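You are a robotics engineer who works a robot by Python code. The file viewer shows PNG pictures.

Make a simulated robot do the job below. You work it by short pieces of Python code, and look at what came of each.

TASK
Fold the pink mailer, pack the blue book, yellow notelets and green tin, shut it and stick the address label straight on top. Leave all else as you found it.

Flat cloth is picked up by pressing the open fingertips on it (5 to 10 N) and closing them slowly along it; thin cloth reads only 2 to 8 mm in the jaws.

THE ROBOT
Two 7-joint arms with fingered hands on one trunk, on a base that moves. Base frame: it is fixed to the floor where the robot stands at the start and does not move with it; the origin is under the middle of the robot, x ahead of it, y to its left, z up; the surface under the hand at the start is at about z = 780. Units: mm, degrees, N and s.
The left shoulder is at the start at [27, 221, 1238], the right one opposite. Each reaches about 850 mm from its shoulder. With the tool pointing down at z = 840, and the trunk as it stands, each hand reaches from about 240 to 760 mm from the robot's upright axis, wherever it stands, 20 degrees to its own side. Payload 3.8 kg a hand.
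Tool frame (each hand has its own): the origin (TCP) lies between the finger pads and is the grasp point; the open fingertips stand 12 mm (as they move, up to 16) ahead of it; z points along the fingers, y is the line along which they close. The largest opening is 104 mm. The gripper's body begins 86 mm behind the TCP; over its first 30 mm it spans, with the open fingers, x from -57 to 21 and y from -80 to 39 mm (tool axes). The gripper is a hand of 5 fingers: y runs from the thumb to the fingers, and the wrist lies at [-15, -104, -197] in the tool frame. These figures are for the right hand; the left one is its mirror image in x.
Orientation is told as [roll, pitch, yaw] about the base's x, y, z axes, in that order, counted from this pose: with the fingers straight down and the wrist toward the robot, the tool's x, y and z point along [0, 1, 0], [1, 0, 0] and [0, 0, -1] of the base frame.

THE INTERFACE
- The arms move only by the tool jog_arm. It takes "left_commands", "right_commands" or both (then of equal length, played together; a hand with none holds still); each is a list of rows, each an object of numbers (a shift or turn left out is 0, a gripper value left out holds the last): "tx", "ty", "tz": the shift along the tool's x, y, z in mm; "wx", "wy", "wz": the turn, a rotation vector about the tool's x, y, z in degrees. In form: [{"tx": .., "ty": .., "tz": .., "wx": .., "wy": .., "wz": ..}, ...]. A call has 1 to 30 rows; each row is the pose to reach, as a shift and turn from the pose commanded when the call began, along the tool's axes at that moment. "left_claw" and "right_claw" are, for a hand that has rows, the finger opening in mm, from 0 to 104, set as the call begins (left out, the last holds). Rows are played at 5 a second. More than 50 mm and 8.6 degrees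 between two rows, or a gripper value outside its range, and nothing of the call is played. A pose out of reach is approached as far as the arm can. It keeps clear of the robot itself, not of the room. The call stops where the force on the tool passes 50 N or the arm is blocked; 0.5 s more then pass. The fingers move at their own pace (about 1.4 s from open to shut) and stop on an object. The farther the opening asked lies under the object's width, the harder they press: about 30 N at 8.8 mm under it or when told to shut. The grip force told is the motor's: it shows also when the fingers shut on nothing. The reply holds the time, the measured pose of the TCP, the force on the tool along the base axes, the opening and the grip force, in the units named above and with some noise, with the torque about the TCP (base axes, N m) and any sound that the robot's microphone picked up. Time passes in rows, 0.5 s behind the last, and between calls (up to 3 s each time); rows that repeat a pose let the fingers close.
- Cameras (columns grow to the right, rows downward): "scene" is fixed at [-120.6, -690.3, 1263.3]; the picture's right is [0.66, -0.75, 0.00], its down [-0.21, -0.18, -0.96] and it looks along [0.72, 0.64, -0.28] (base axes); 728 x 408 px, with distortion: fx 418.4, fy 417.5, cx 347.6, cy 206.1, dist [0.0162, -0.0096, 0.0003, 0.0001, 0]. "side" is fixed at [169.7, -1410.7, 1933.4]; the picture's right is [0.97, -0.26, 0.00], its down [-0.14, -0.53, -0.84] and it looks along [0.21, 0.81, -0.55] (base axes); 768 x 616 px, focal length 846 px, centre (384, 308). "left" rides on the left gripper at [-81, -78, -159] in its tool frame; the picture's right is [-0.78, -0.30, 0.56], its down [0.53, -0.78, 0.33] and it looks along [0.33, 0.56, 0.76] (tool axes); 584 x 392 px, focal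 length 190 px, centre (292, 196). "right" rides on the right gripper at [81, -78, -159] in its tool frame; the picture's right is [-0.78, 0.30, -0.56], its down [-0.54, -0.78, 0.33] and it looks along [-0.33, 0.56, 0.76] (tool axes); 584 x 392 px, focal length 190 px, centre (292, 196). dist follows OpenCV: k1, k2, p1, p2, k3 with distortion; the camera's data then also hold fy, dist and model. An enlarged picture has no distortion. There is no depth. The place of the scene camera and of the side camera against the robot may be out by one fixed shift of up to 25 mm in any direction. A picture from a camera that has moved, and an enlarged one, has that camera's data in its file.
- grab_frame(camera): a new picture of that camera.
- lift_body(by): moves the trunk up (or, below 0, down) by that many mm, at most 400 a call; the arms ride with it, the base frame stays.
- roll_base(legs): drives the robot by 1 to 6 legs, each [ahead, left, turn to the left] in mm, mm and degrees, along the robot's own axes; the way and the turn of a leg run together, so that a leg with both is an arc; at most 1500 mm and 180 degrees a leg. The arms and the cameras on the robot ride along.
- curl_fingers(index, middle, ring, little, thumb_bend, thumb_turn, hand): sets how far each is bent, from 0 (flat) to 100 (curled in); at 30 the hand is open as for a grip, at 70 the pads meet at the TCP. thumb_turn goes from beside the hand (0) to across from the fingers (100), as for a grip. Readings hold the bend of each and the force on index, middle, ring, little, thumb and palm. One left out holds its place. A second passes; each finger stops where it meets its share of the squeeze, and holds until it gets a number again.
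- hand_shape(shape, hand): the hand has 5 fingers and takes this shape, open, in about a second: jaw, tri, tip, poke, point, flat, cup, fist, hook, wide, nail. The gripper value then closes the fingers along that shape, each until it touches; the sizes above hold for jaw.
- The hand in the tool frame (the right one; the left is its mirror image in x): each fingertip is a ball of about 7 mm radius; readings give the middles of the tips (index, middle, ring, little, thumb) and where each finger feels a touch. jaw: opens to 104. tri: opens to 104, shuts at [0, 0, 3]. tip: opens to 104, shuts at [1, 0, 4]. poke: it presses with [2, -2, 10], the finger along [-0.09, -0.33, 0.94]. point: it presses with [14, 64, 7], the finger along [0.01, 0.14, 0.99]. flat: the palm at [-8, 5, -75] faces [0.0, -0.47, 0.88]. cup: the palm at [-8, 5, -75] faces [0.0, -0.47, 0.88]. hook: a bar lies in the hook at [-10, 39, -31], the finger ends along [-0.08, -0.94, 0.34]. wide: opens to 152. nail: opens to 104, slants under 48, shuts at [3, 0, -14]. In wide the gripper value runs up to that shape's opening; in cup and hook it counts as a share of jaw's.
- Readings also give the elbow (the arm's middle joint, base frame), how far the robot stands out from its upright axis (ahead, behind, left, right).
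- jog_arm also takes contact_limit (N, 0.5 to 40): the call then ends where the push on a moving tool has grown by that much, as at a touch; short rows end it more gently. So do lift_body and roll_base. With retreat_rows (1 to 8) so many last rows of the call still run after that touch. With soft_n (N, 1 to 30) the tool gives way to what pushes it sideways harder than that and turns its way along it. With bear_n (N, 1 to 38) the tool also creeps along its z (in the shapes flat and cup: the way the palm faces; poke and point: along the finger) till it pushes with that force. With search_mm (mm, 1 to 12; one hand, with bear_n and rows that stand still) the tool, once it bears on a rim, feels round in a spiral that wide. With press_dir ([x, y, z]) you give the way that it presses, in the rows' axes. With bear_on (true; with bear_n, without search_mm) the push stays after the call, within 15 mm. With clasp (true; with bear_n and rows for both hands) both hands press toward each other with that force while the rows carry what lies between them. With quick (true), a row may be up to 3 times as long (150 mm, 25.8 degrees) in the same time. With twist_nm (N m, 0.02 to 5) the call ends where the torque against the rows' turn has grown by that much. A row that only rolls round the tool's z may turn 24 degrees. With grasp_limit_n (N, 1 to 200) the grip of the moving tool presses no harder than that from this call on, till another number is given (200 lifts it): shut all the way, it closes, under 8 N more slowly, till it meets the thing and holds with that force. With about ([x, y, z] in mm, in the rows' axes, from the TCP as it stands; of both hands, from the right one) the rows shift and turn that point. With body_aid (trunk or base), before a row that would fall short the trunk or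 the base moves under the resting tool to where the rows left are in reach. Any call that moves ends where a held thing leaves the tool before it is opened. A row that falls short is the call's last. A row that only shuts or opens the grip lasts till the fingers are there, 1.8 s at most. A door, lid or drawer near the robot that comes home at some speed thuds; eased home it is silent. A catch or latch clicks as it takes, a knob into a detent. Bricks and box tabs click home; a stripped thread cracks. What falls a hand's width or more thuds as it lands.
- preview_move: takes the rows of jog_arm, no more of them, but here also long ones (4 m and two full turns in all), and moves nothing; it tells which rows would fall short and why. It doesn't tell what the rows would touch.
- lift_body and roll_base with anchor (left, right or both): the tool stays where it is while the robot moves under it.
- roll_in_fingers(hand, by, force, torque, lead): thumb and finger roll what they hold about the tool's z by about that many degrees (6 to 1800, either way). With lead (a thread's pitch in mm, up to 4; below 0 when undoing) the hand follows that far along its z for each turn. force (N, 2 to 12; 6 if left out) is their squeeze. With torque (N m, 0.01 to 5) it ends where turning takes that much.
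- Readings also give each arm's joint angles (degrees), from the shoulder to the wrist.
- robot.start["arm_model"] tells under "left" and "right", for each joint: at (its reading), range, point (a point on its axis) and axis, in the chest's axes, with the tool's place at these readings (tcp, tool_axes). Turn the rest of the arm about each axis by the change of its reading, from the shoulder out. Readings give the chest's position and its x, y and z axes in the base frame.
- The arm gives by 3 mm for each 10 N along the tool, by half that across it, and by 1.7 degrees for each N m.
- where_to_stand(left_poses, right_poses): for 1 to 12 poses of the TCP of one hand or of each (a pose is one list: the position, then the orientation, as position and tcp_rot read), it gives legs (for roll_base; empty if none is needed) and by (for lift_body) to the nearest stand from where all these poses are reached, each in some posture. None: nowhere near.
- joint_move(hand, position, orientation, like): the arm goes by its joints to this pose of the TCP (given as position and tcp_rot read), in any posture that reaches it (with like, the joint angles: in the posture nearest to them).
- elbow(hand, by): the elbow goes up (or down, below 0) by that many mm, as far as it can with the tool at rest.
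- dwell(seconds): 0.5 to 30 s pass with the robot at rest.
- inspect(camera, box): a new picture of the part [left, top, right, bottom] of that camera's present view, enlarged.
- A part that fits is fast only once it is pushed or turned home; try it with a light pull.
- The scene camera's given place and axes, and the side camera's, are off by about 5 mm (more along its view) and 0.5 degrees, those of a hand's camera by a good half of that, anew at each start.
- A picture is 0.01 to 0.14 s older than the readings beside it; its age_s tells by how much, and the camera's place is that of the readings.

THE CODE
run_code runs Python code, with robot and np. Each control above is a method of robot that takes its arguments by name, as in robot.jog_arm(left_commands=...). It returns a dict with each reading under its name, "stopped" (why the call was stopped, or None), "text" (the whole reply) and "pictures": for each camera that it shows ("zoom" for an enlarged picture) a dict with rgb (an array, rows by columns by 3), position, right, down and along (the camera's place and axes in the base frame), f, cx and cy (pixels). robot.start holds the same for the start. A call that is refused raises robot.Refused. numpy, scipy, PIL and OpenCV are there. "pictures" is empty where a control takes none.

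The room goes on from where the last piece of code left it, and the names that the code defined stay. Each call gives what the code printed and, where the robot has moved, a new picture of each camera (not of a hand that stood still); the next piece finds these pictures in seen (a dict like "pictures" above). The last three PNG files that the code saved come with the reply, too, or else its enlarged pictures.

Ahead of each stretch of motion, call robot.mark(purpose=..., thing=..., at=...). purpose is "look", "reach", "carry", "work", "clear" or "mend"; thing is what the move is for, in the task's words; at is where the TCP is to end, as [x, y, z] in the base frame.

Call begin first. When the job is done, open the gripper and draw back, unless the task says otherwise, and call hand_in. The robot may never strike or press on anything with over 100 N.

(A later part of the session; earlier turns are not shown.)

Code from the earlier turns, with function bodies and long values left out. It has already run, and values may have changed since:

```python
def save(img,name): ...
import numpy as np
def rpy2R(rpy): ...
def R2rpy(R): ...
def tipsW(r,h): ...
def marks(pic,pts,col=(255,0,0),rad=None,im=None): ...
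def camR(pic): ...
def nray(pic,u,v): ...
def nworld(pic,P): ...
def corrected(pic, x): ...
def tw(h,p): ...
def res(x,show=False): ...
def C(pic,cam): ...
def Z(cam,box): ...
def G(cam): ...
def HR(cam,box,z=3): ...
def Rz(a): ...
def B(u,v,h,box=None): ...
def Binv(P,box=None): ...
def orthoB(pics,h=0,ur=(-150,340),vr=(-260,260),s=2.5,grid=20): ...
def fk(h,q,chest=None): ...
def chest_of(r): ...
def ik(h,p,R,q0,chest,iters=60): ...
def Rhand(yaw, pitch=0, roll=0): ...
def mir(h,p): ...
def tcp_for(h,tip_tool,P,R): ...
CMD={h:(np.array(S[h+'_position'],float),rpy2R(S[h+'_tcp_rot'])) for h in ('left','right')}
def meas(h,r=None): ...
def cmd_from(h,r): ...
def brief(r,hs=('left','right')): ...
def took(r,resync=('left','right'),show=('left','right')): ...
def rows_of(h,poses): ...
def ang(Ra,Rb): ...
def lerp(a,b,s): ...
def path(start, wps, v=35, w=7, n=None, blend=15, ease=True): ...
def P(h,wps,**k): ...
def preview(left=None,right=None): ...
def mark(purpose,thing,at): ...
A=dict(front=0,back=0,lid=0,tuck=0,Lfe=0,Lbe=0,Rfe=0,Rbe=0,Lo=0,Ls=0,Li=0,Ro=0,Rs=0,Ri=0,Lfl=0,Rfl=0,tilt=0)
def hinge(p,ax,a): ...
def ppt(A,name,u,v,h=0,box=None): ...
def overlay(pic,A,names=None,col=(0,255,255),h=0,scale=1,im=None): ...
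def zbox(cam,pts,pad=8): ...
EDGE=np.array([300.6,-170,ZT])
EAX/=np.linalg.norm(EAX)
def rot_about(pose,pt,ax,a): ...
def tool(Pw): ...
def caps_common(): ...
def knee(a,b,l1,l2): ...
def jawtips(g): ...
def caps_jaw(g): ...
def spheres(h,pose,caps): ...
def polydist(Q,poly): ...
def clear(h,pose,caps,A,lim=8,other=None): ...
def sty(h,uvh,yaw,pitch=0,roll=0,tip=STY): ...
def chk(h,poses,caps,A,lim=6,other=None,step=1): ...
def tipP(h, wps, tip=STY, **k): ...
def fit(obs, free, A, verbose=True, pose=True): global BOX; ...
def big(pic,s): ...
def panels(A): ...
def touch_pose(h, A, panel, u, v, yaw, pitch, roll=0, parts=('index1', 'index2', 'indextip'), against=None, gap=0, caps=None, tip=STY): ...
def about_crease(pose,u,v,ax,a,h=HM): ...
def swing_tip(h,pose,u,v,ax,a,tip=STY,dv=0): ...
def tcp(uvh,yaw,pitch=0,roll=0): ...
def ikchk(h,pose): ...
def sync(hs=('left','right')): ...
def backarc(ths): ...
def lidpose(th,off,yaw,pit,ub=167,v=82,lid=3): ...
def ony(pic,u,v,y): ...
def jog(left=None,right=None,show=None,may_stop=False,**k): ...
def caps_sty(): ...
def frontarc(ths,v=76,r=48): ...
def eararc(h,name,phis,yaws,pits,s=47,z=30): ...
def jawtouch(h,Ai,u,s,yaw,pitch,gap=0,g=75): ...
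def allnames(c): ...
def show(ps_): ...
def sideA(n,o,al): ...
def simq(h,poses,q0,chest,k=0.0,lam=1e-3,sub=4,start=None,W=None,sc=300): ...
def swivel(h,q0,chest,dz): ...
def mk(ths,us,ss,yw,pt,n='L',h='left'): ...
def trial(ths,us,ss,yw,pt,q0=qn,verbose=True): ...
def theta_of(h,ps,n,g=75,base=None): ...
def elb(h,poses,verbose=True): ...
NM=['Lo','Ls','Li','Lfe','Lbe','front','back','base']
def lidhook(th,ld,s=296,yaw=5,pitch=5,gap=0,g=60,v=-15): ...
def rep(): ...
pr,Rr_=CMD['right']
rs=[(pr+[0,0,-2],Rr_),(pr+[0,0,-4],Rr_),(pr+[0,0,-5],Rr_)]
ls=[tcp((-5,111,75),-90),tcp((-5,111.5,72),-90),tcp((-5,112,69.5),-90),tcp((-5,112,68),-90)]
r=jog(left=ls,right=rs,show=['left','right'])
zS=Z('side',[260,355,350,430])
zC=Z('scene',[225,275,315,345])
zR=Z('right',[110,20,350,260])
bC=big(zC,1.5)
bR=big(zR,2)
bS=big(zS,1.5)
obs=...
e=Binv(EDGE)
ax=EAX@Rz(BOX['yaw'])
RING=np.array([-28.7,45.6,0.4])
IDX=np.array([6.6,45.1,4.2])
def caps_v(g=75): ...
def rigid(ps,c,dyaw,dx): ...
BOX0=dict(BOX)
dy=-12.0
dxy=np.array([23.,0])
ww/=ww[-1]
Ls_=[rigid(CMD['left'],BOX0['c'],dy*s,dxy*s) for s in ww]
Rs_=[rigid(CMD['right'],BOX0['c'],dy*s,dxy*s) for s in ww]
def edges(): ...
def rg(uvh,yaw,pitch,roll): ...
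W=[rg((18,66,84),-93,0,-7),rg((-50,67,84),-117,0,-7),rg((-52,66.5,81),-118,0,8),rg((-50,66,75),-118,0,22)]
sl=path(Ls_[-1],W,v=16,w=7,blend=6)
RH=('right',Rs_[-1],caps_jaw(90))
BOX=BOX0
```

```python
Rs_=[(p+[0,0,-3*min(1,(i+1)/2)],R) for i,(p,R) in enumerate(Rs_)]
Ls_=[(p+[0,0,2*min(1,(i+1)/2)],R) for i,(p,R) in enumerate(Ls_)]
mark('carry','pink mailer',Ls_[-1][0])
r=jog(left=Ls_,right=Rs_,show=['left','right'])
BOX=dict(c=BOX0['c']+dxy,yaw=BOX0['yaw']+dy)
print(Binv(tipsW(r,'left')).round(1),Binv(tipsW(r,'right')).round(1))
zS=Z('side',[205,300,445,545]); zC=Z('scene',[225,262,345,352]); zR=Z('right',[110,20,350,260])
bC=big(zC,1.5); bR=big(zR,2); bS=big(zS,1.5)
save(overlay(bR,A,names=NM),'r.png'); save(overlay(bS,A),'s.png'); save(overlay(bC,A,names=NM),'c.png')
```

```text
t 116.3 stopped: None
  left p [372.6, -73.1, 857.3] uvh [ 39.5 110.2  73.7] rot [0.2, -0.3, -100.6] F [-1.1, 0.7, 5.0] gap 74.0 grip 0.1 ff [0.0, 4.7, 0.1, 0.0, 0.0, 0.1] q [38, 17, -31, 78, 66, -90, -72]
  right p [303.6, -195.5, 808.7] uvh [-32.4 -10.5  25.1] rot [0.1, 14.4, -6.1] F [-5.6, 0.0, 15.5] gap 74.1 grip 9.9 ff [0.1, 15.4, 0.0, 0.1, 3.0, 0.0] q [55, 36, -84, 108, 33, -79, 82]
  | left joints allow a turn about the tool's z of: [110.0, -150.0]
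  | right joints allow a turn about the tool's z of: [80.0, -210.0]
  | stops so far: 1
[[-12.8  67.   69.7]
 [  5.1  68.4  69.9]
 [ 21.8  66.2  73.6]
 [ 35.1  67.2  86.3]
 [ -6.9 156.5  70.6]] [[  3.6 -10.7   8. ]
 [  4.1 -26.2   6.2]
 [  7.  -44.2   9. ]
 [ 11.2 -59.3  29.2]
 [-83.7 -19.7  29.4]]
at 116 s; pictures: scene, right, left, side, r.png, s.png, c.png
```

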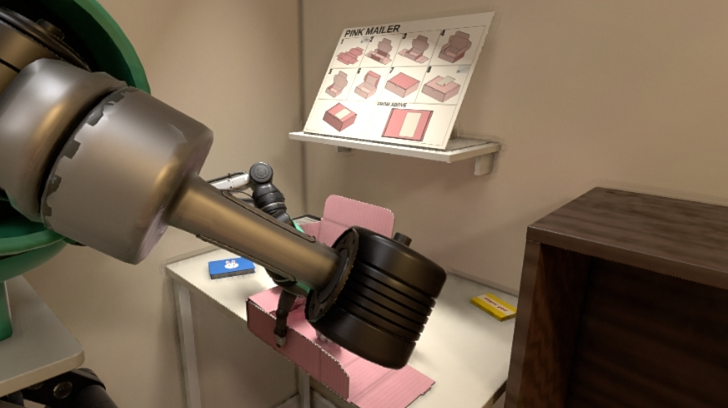

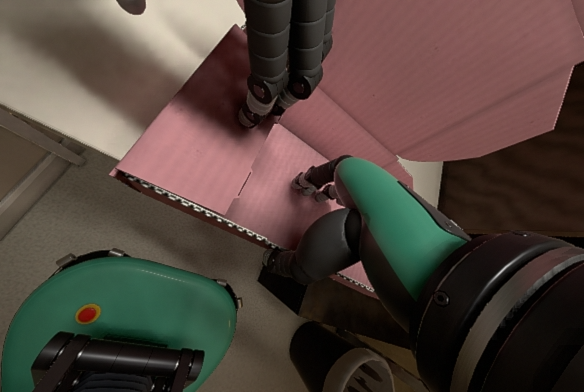

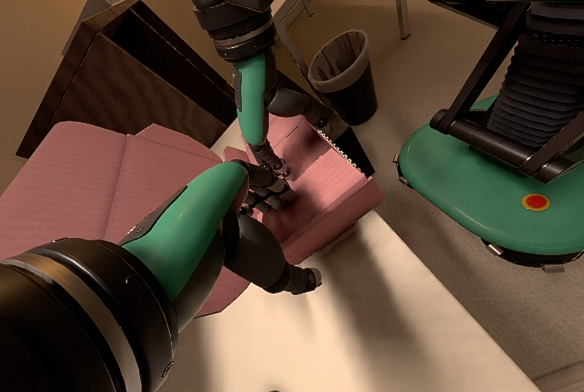

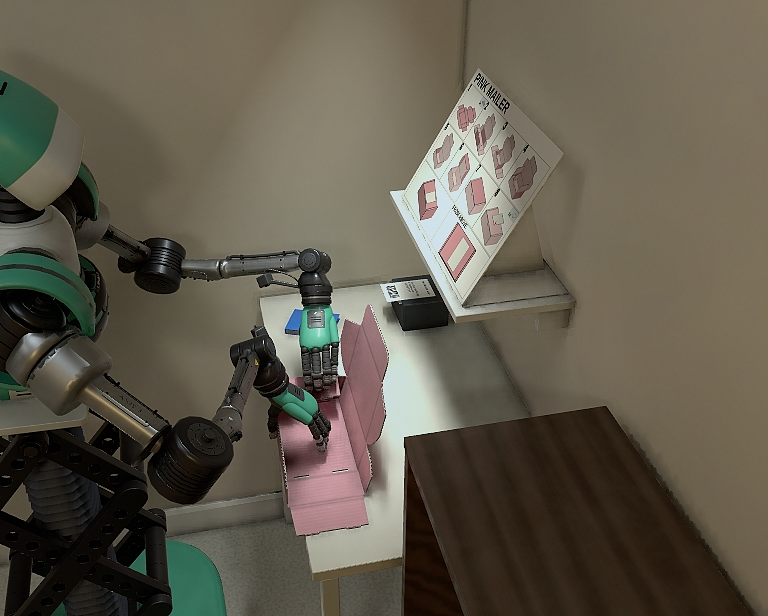

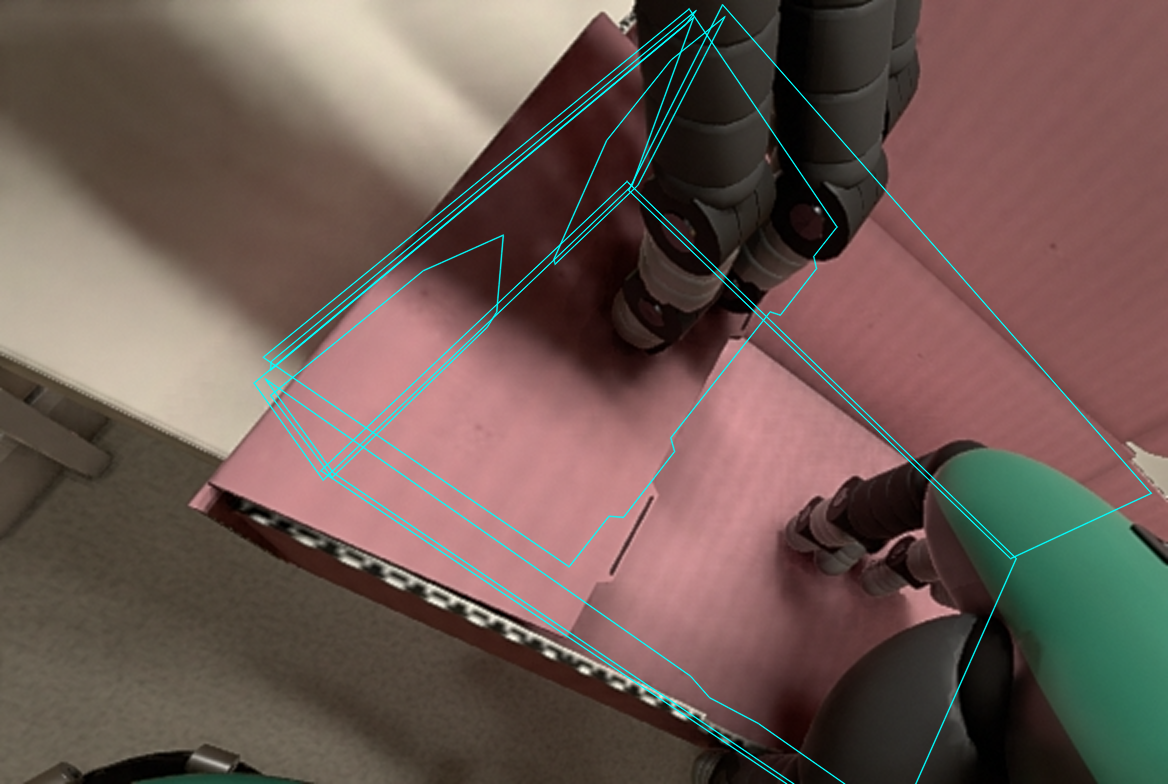

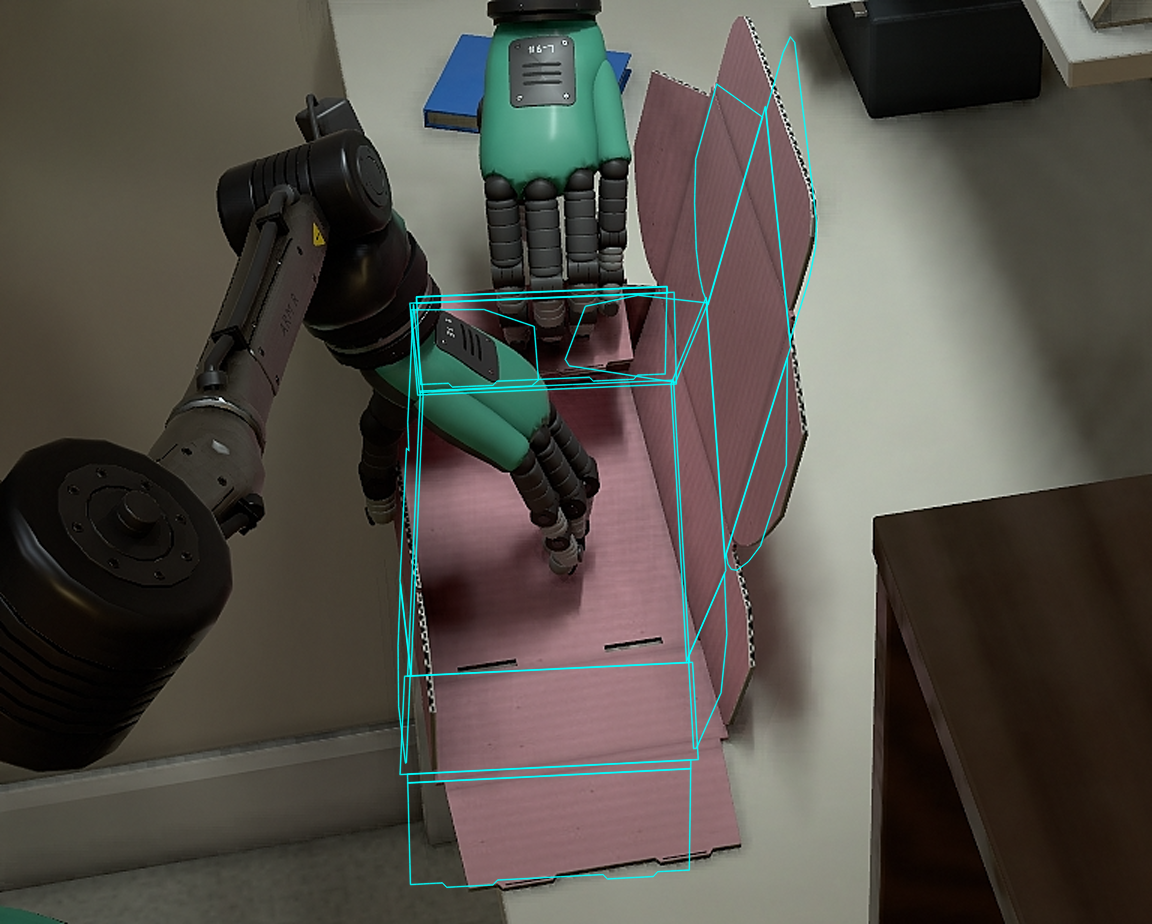

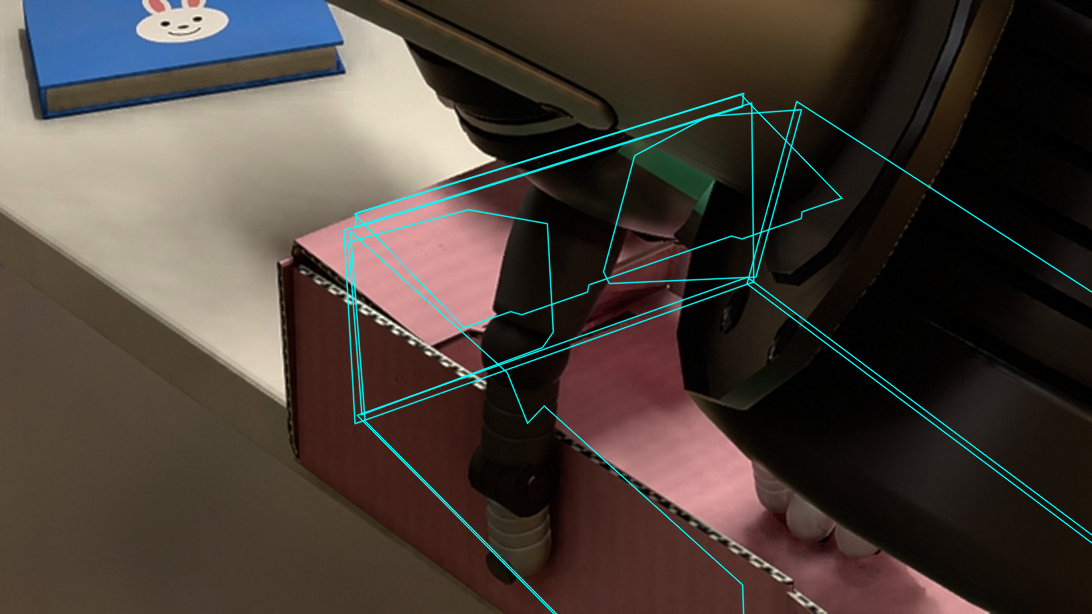

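```python
obs=[(bR,571,636,'Li',-63.5,238.8,-3),(bR,211,484,'Li',-66.7,177,-3),(bR,603,12,'Li',66.7,177,-3),(bR,189,505,'Lo',-70.5,171.5,-3),(bC,294,241,'Li',-66.7,177,-3),(bC,277,263,'Lo',-70.5,171.5,-3),(bC,296,459,'base',-70.5,107.3,-2),
 (bS,469,888,'Ri',-63.5,-238.8,-1),(bS,741,845,'Ri',63.5,-238.8,-1),(bS,652,72,'Lfl',241,150.5,0),(bS,805,432,'Rfl',241,-150.5,0),(bS,792,314,'lid',266,-96.5,0),(bS,633,363,'Li',63.5,238.8,-2),(bS,734,546,'back',131.7,-105.3,0),(bC,791,579,'front',-132.3,-105.3,0)]
BOX=dict(c=BOX0['c']+[15,5],yaw=-2.0); fit(obs[:-1],['front','back','Lo','Ls','Li','lid','Lfl'],A); rep(); edges()
print(Binv(tipsW(r,'left')).round(1),Binv(tipsW(r,'right')).round(1))
save(overlay(bS,A),'s.png')
```

```text
c [ 351.2 -179.7] yaw -2.44 {'front': np.float64(89.0), 'back': np.float64(72.1), 'Lo': np.float64(91.8), 'Ls': np.float64(15.9), 'Li': np.float64(82.2), 'lid': np.float64(4.7), 'Lfl': np.float64(20.9)} err [1.6 0.6 0.8 0.7 0.8 0.8 1.1 0.5 0.7 1.2 0.4 1.4 1.4 0.2]
Lfe -127.5 144 [-31.4 103.8  57.7]
Lfe -114 170 [ -5.1 103.8  44.7]
Lbe 127 144 [ 50.2 100.4  65.5]
Lbe 114 169.5 [22.  98.2 60.9]
Lo 0 171.5 [ -0.  103.8  62.6]
Li 0 177 [  0.  103.9  66.4]
Li 0 238.8 [ 0.  43.  55.7]
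[[  4.7 215.7 -10.1]
 [ 22.6 216.8 -10.5]
 [ 38.8 220.7 -15. ]
 [ 52.1 219.4 -27.6]
 [ 23.2 129.1   4.2]]
table edge u at v: [(107, -52.3), (0, -50.8), (-107, -49.4), (-210, -48.0)]
[[  4.7  64.   69.7]
 [ 22.6  62.9  69.9]
 [ 38.8  58.2  73.6]
 [ 52.1  57.3  86.3]
 [ 23.2 151.8  70.6]] [[  9.9 -15.3   8. ]
 [  8.1 -30.7   6.2]
 [  8.4 -48.9   9. ]
 [ 10.4 -64.5  29.2]
 [-77.8 -11.7  29.4]]
at 116 s; pictures: s.png
```

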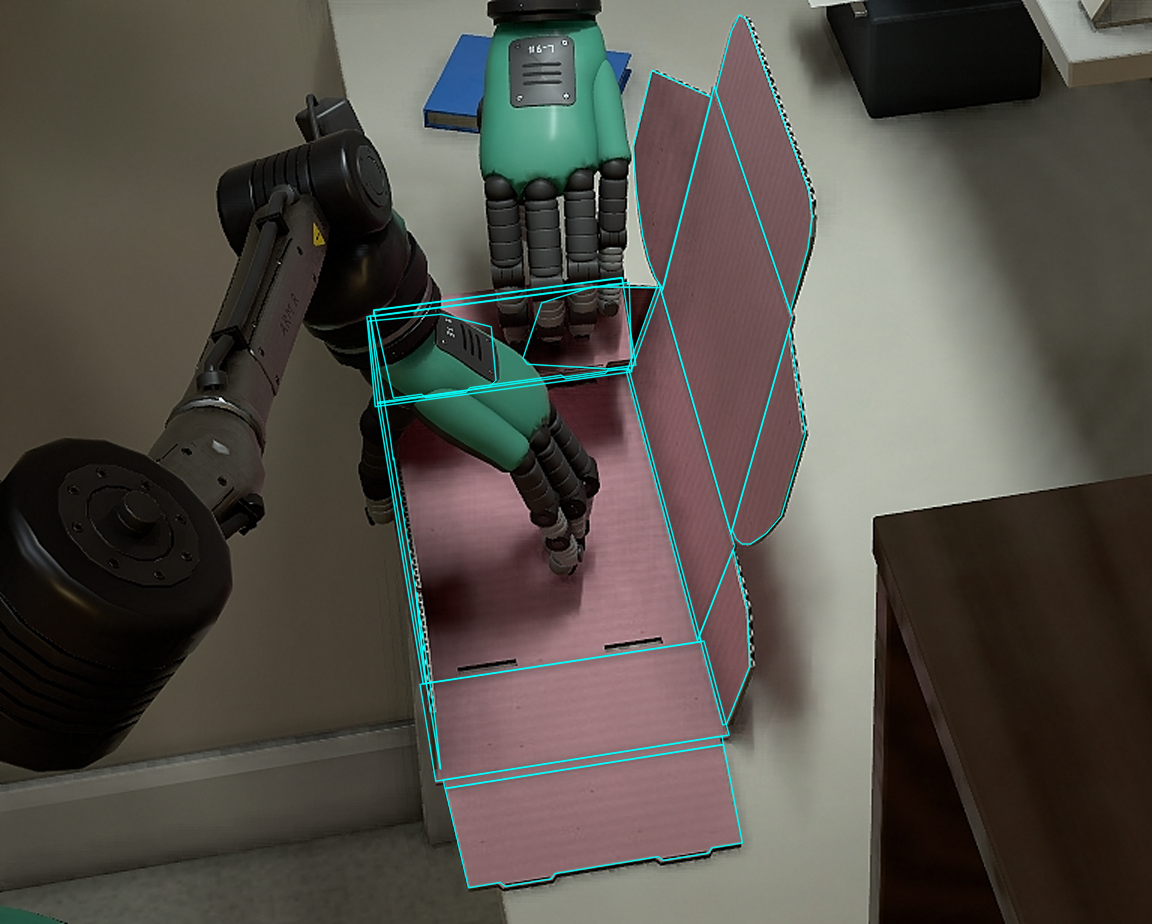

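```python
sync(); BOX0=dict(BOX)
BOX=dict(c=BOX0['c']+[17,0],yaw=BOX0['yaw'])
pl0,Rl0=CMD['left']; ring0=pl0+Rl0@mir('left',RING); print(Binv(ring0).round(1))
W=[rg((20,63,85),-100,0,-6),rg((-53,66,85),-117,0,-6)]
sl=tipP('left',W,tip=RING,v=16,w=7,blend=8); n=len(sl)
pr,Rr_=CMD['right']; ww=np.clip(np.cumsum([0.4]+[1]*(n-3)+[0.6,0.2]),0,None); ww/=ww[-1]
rs=[(pr+np.array([18,0,0])*s,Rr_) for s in ww]
o=elb('left',sl); o=elb('right',rs); print(n)
chk('left',sl,caps_jaw(75),dict(A,Li=56),lim=0,other=('right',rs[-1],caps_jaw(90)))
mark('work','left side wall of the pink mailer',sl[-1][0])
r=jog(left=sl,right=rs,show=['left','right'])
print(Binv(tipsW(r,'left')).round(1),Binv(tipsW(r,'right')).round(1))
zS=Z('side',[205,300,445,545]); zC=Z('scene',[225,262,345,352]); zR=Z('right',[80,20,320,260])
bC=big(zC,1.5); bR=big(zR,2); bS=big(zS,1.5); A1=dict(A,Li=56)
save(overlay(bR,A1,names=NM),'r.png'); save(overlay(bS,A1),'s.png'); save(overlay(bC,A1,names=NM),'c.png')
```

```text
[23.3 58.4 69.3]
left elbow x 106.0 122.0 y 147.0 161.0 z 1021.0 1030.0 q end [  39.   19.  -35.   82.   72. -105.  -79.] margin [105.  39. 112.  62.  92.  10.  93.]
right elbow x 128.0 133.0 y -503.0 -498.0 z 1079.0 1081.0 q end [ 55.  34. -83. 102.  36. -78.  79.] margin [115.  57.  64.  39. 128.  36.  91.]
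7
0 {'ringtip|Li': -5.5, 'middle2|Li': -5.0, 'indextip|Li': -4.9, 'middletip|Li': -3.1, 'index2|Li': -2.7, 'ring2|Li': -2.5}
1 {'middletip|Li': -3.9, 'ringtip|Li': -2.7, 'indextip|Li': -0.9}
2 {'middletip|Li': -3.4, 'ringtip|Li': -2.5, 'indextip|Li': -0.2, 'palm|OTHER cam': 26.7}
3 {'middletip|Li': -3.0, 'ringtip|Li': -2.2, 'palm|OTHER cam': 17.8}
4 {'middletip|Li': -2.5, 'ringtip|Li': -2.0, 'palm|OTHER cam': 11.4}
5 {'middletip|Li': -2.2, 'ringtip|Li': -1.9, 'palm|OTHER cam': 8.9}
6 {'ringtip|Li': -1.8, 'middletip|Li': -0.9, 'palm|OTHER cam': 8.2}
t 118.2 stopped: None
  left p [317.0, -57.9, 872.0] uvh [-56.3 119.5  88.4] rot [-5.6, 0.1, -119.1] F [-0.7, 0.3, 1.3] gap 74.9 grip 0.1 ff [0.1, 0.0, 0.7, 0.0, 0.0, 0.0] q [40, 21, -38, 82, 75, -102, -78]
  right p [322.3, -195.4, 809.0] uvh [-45.2 -17.6  25.4] rot [0.1, 14.2, -6.4] F [-6.7, 0.6, 17.8] gap 75.0 grip 9.9 ff [0.0, 16.8, 0.0, 0.1, 3.7, 0.1] q [55, 34, -83, 104, 34, -78, 80]
  | left joints allow a turn about the tool's z of: [110.0, -170.0]
  | right joints allow a turn about the tool's z of: [50.0, -160.0]
  | stops so far: 1
[[-82.   82.4  84.7]
 [-67.3  74.9  82.1]
 [-51.3  66.   85.1]
 [-38.   60.3  96.4]
 [-36.5 159.7  85.6]] [[ 11.6 -15.4   8.5]
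 [  9.8 -31.4   7.3]
 [ 10.  -49.    9.5]
 [ 11.8 -64.6  29.7]
 [-76.1 -11.4  29.6]]
at 118 s; pictures: scene, right, left, side, r.png, s.png, c.png
```

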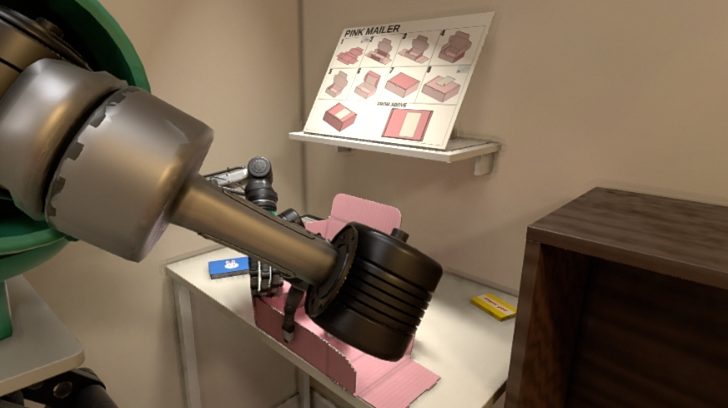

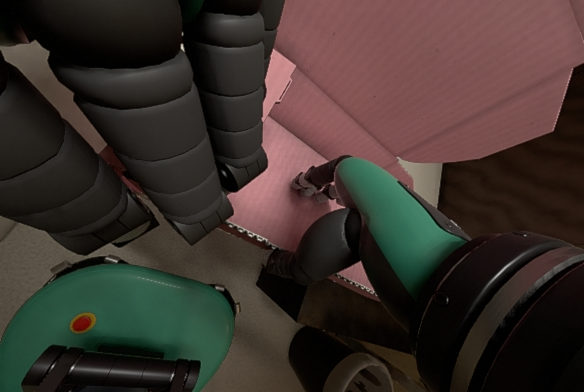

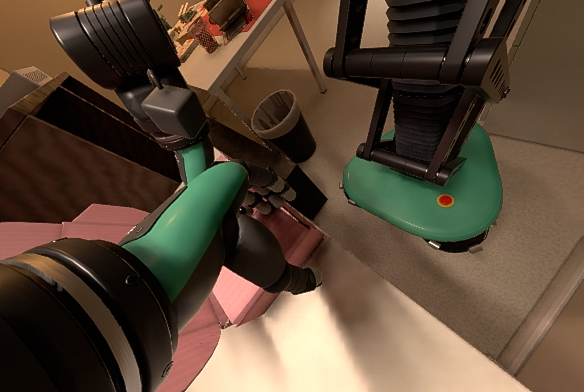

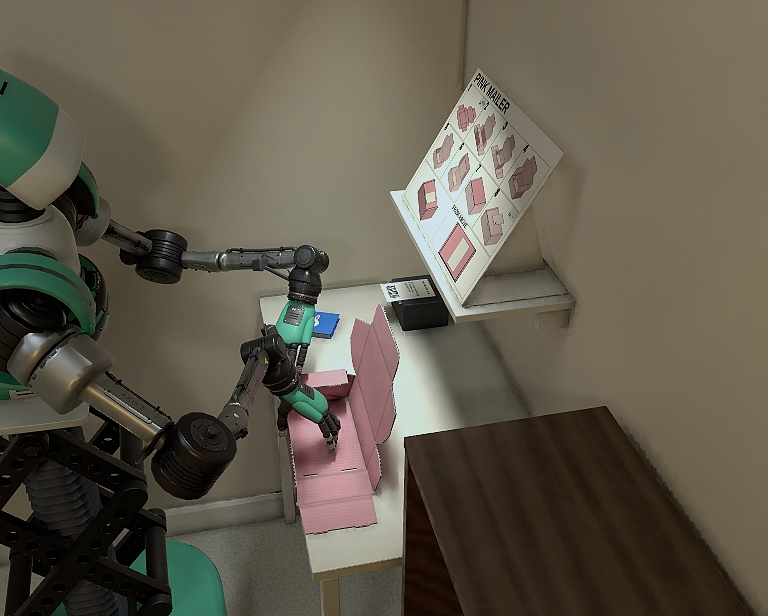

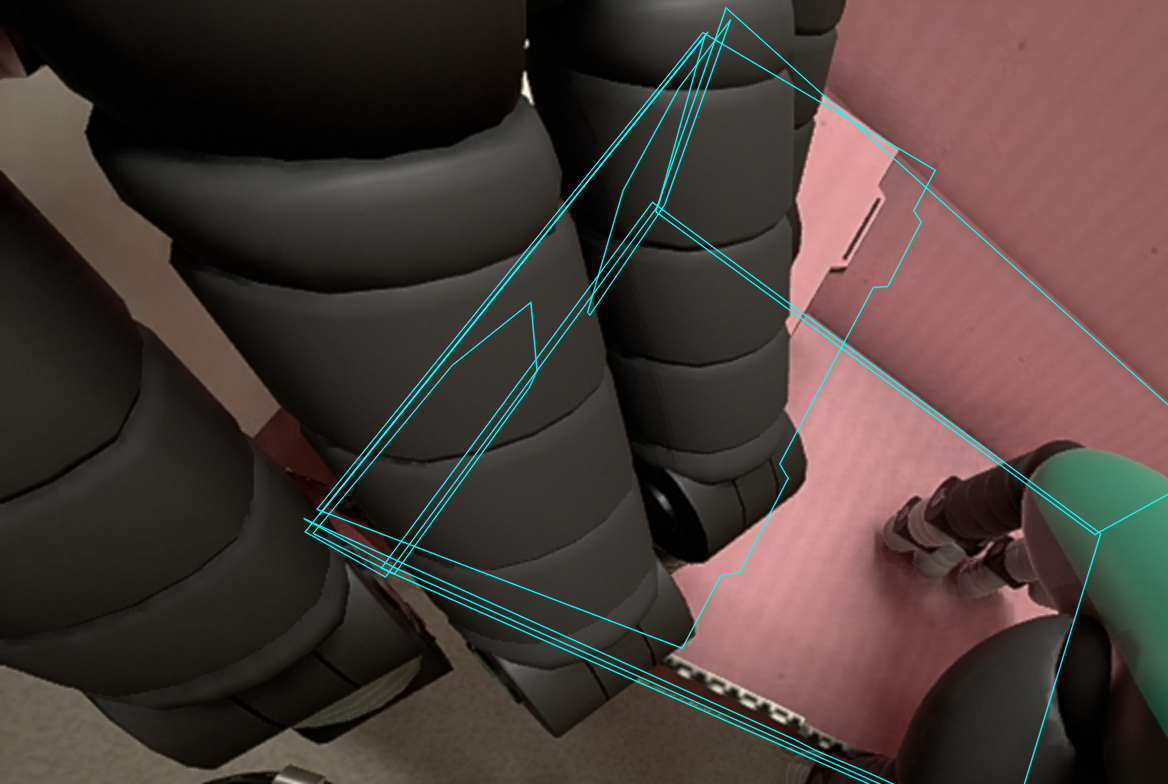

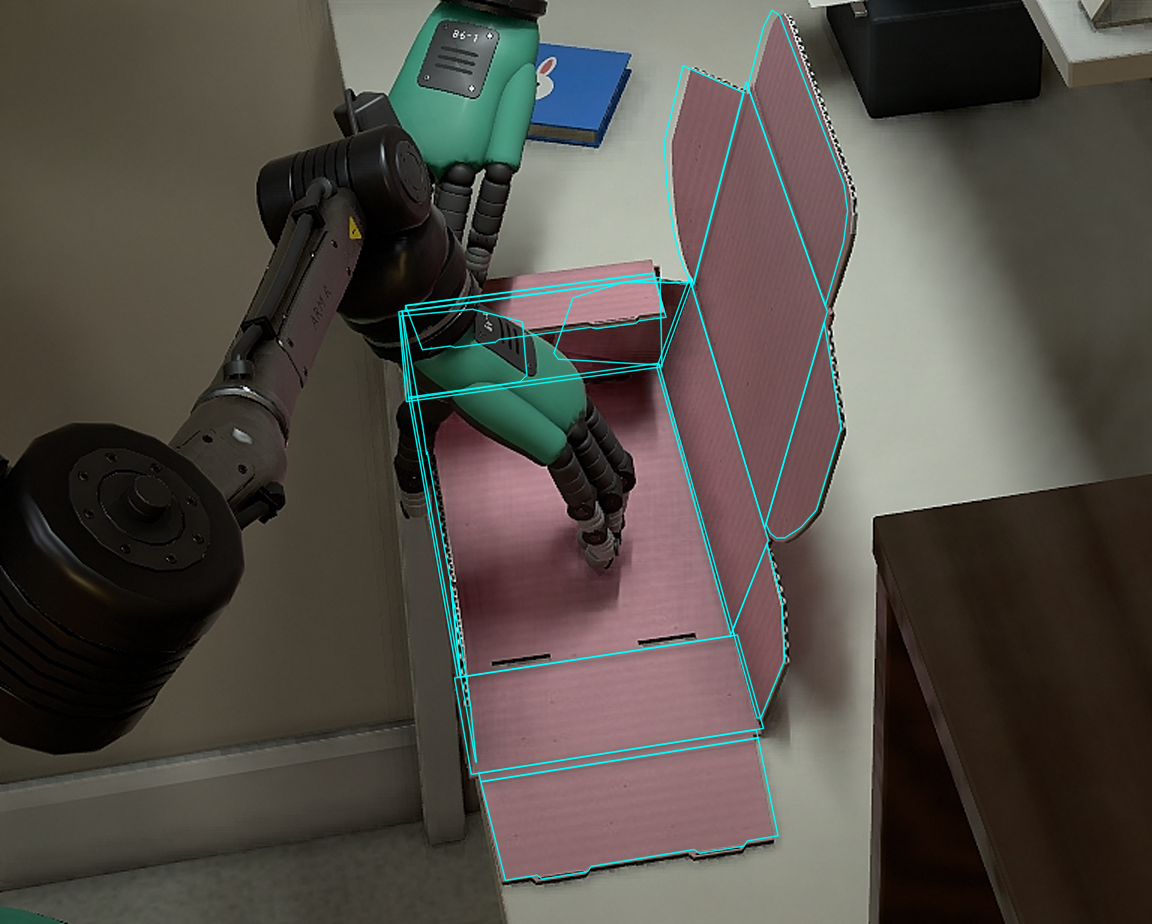

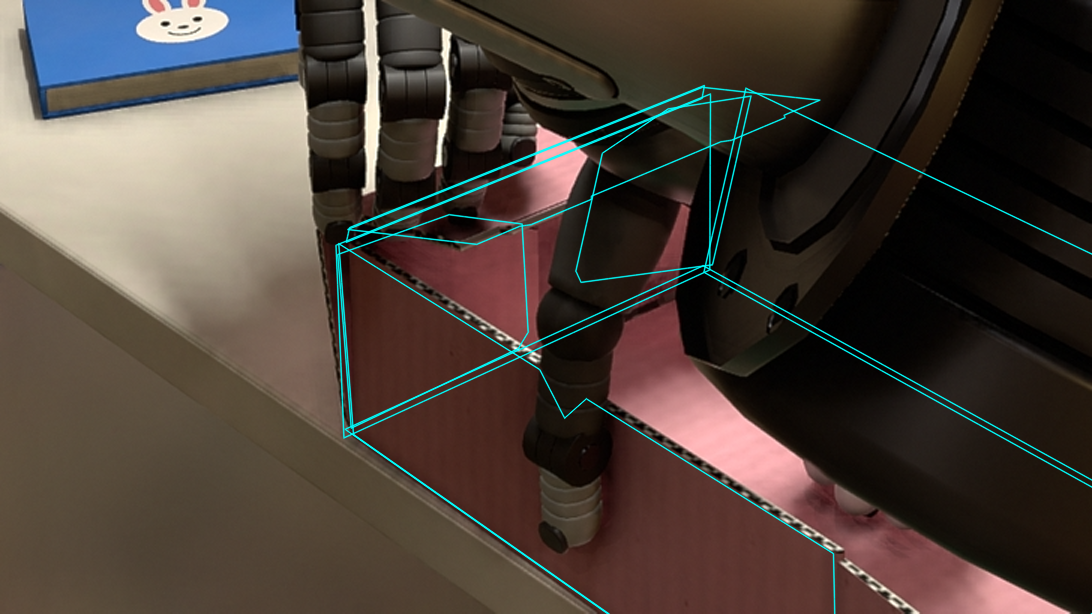

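```python
obs=[(bR,899,150,'Li',63.5,238.8,-2),(bC,462,249,'Li',-63.5,238.8,0),(bS,663,315,'Li',63.5,238.8,-1),(bS,652,260,'Li',66.7,177,-3),(bS,660,267,'Lo',70.5,171.5,-3),(bC,317,232,'Lo',-70.5,171.5,-3),(bC,347,434,'base',-70.5,107.3,-2),
 (bS,504,882,'Ri',-63.5,-238.8,-1),(bS,779,838,'Ri',63.5,-238.8,-1),(bS,691,69,'Lfl',241,150.5,0),(bS,843,428,'Rfl',241,-150.5,0),(bS,830,313,'lid',266,-96.5,0),(bS,770,541,'back',131.7,-105.3,0),(bC,843,549,'front',-132.3,-105.3,0),(bR,1098,533,'base',69,-105.3,0)]
A.update(Lo=85,Ls=16,Li=60); fit(obs[:-1],['front','back','Lo','Li','lid','Lfl'],A); rep(); edges()
print(Binv(tipsW(r,'left')).round(1),Binv(tipsW(r,'right')).round(1))
sync()
RH=('right',meas('right'),caps_jaw(90))
W=[rg((-54,66,83),-117,0,6),rg((-54.5,65,79),-117,0,16),rg((-53,64,74),-117,0,24)]
sl=tipP('left',W,tip=RING,v=10,w=7,blend=4)
for ps in sl: print(Binv(ps[0]+ps[1]@mir('left',RING)).round(1),Binv(ps[0]+ps[1]@mir('left',IDX)).round(1))
chk('left',sl,caps_v(),dict(A,Lo=90,Li=75),lim=3,other=RH); o=elb('left',sl)
N2,P2,R2=spheres(*RH); print(Binv(P2[N2=='cam']).round(0))
```

```text
c [ 368.9 -180.6] yaw -2.72 {'front': np.float64(91.3), 'back': np.float64(71.6), 'Lo': np.float64(83.8), 'Li': np.float64(68.9), 'lid': np.float64(5.3), 'Lfl': np.float64(18.7)} err [1.4 0.3 1.3 1.  1.2 0.3 0.7 0.3 0.8 1.7 0.4 0.1 0.3 0.1]
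Lfe -127.5 144 [-29.  103.8  56.1]
Lfe -114 170 [ -3.3 103.8  42. ]
Lbe 127 144 [ 50.9 100.4  65.7]
Lbe 114 169.5 [22.7 98.2 61.4]
Lo 0 171.5 [ -0.  112.8  62.5]
Li 0 177 [  0.  113.   66.3]
Li 0 238.8 [ 0.  52.4 78.4]
[[-83.2 210.2 -12.2]
 [-68.4 217.   -8.1]
 [-52.4 226.3  -9.4]
 [-39.  234.  -19.3]
 [-38.  134.4 -28.2]]
table edge u at v: [(107, -70.6), (0, -68.6), (-107, -66.6), (-210, -64.7)]
[[-83.2  82.8  84.7]
 [-68.4  75.4  82.1]
 [-52.4  66.6  85.1]
 [-39.   60.9  96.4]
 [-38.  160.3  85.6]] [[ 10.9 -14.5   8.5]
 [  9.1 -30.6   7.3]
 [  9.4 -48.1   9.5]
 [ 11.4 -63.7  29.7]
 [-76.8 -10.9  29.6]]
[-54.1  66.3  84.8] [-85.5  82.8  82.7]
[-54.1  66.1  83.3] [-85.   82.3  77.2]
[-54.2  65.6  81.2] [-84.3  81.4  71.1]
[-54.2  64.9  78.2] [-83.   80.1  64.2]
[-53.4  64.3  75.4] [-81.2  79.   58.9]
[-53.  64.  74.] [-80.1  78.4  56.2]
0 {'palm|OTHER cam': 13.6}
1 {'palm|OTHER cam': 15.7}
2 {'palm|OTHER cam': 17.2}
3 {'ringtip|Li': 2.3, 'palm|OTHER cam': 21.3}
4 {'ringtip|Li': -0.6, 'palm|OTHER cam': 26.1}
5 {'ringtip|Li': -2.1, 'palm|OTHER cam': 28.6}
left elbow x 25.0 101.0 y 177.0 218.0 z 997.0 1023.0 q end [ 21.  31. -30. 101.  73. -78. -97.] margin [ 87.  45. 110.  43.  89.  15.  75.]
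[[-81.  68. 212.]
 [-80.  67. 207.]
 [-78.  65. 202.]]
at 118 s; pictures: scene, side
```

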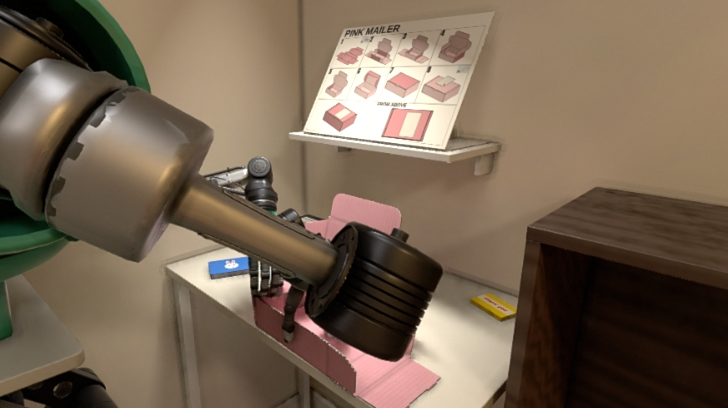

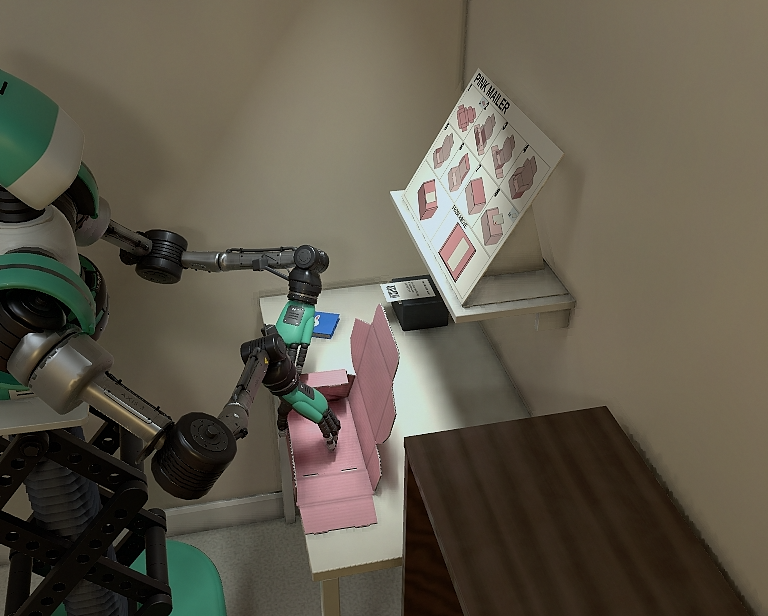

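```python
mark('work','left side wall of the pink mailer',CMD['left'][0])
r=took(robot.curl_fingers(middle=100,hand='left'),resync=()); print(r['left_bend'],Binv(tipsW(r,'left')).round(1))
sync(('left',))
W=[rg((-54,65,82),-117,0,6),rg((-54.5,63,78),-117,0,16),rg((-53.5,61,74),-117,0,24)]
sl=tipP('left',W,tip=RING,v=10,w=7,blend=4)
mark('work','left side wall of the pink mailer',sl[-1][0])
r=jog(left=sl,show=['left','right'])
print(Binv(tipsW(r,'left')).round(1),r['left_touch'])
zS=Z('side',[260,335,370,425]); zC=Z('scene',[225,250,335,332]); zR=Z('right',[40,20,320,280])
bC=big(zC,1.5); bR=big(zR,2); bS=big(zS,1.5); A1=dict(A,Lo=89,Li=76)
save(bR['rgb'],'r.png'); save(overlay(bS,A1,names=NM),'s.png'); save(bC['rgb'],'c.png')
```

```text
t 119.5 stopped: None
  left p [316.7, -57.8, 872.0] uvh [-58.  120.2  88.4] rot [-5.6, 0.0, -119.1] F [-0.1, 0.2, 0.2] gap 75.3 grip 0.5 ff [0.0, 0.1, 0.9, 0.1, 0.0, 0.0] q [40, 21, -38, 82, 75, -102, -78]
  right p [322.5, -195.3, 809.0] uvh [-45.7 -16.9  25.4] rot [0.1, 14.2, -6.4] F [-6.5, 0.8, 18.1] gap 75.0 grip 9.7 ff [0.1, 16.8, 0.1, 0.1, 3.6, 0.1] q [55, 34, -83, 104, 34, -78, 80]
  | stops so far: 1
[41.0, 79.0, 41.0, 42.0, 43.0, 99.0] [[-83.5  82.9  84.8]
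 [-45.2 119.5 103.3]
 [-52.7  66.6  85.2]
 [-39.3  61.   96.4]
 [-38.3 160.4  85.5]]
t 121.2 stopped: None
  left p [316.3, -65.3, 848.3] uvh [-58.  112.7  64.7] rot [24.1, -0.2, -119.5] F [-1.5, 0.6, 2.1] gap 75.3 grip 1.3 ff [0.0, 0.1, 2.5, 0.0, 0.1, 0.0] q [21, 31, -30, 102, 73, -78, -96]
  right p [322.5, -195.3, 809.0] uvh [-45.7 -16.9  25.4] rot [0.1, 14.2, -6.4] F [-6.5, 0.4, 17.1] gap 74.9 grip 10.7 ff [0.0, 16.6, 0.0, 0.0, 3.5, 0.1] q [55, 34, -83, 104, 34, -78, 80]
  | left joints allow a turn about the tool's z of: [190.0, -100.0]
  | stops so far: 1
[[-81.4  74.4  58.6]
 [-65.  128.1 118.7]
 [-55.7  59.8  76.9]
 [-48.3  57.8  93.1]
 [-36.8 152.1  61.9]] [None, None, [23.6, 49.6, 6.8], None, None]
at 121 s; pictures: scene, left, side, r.png, s.png, c.png
```

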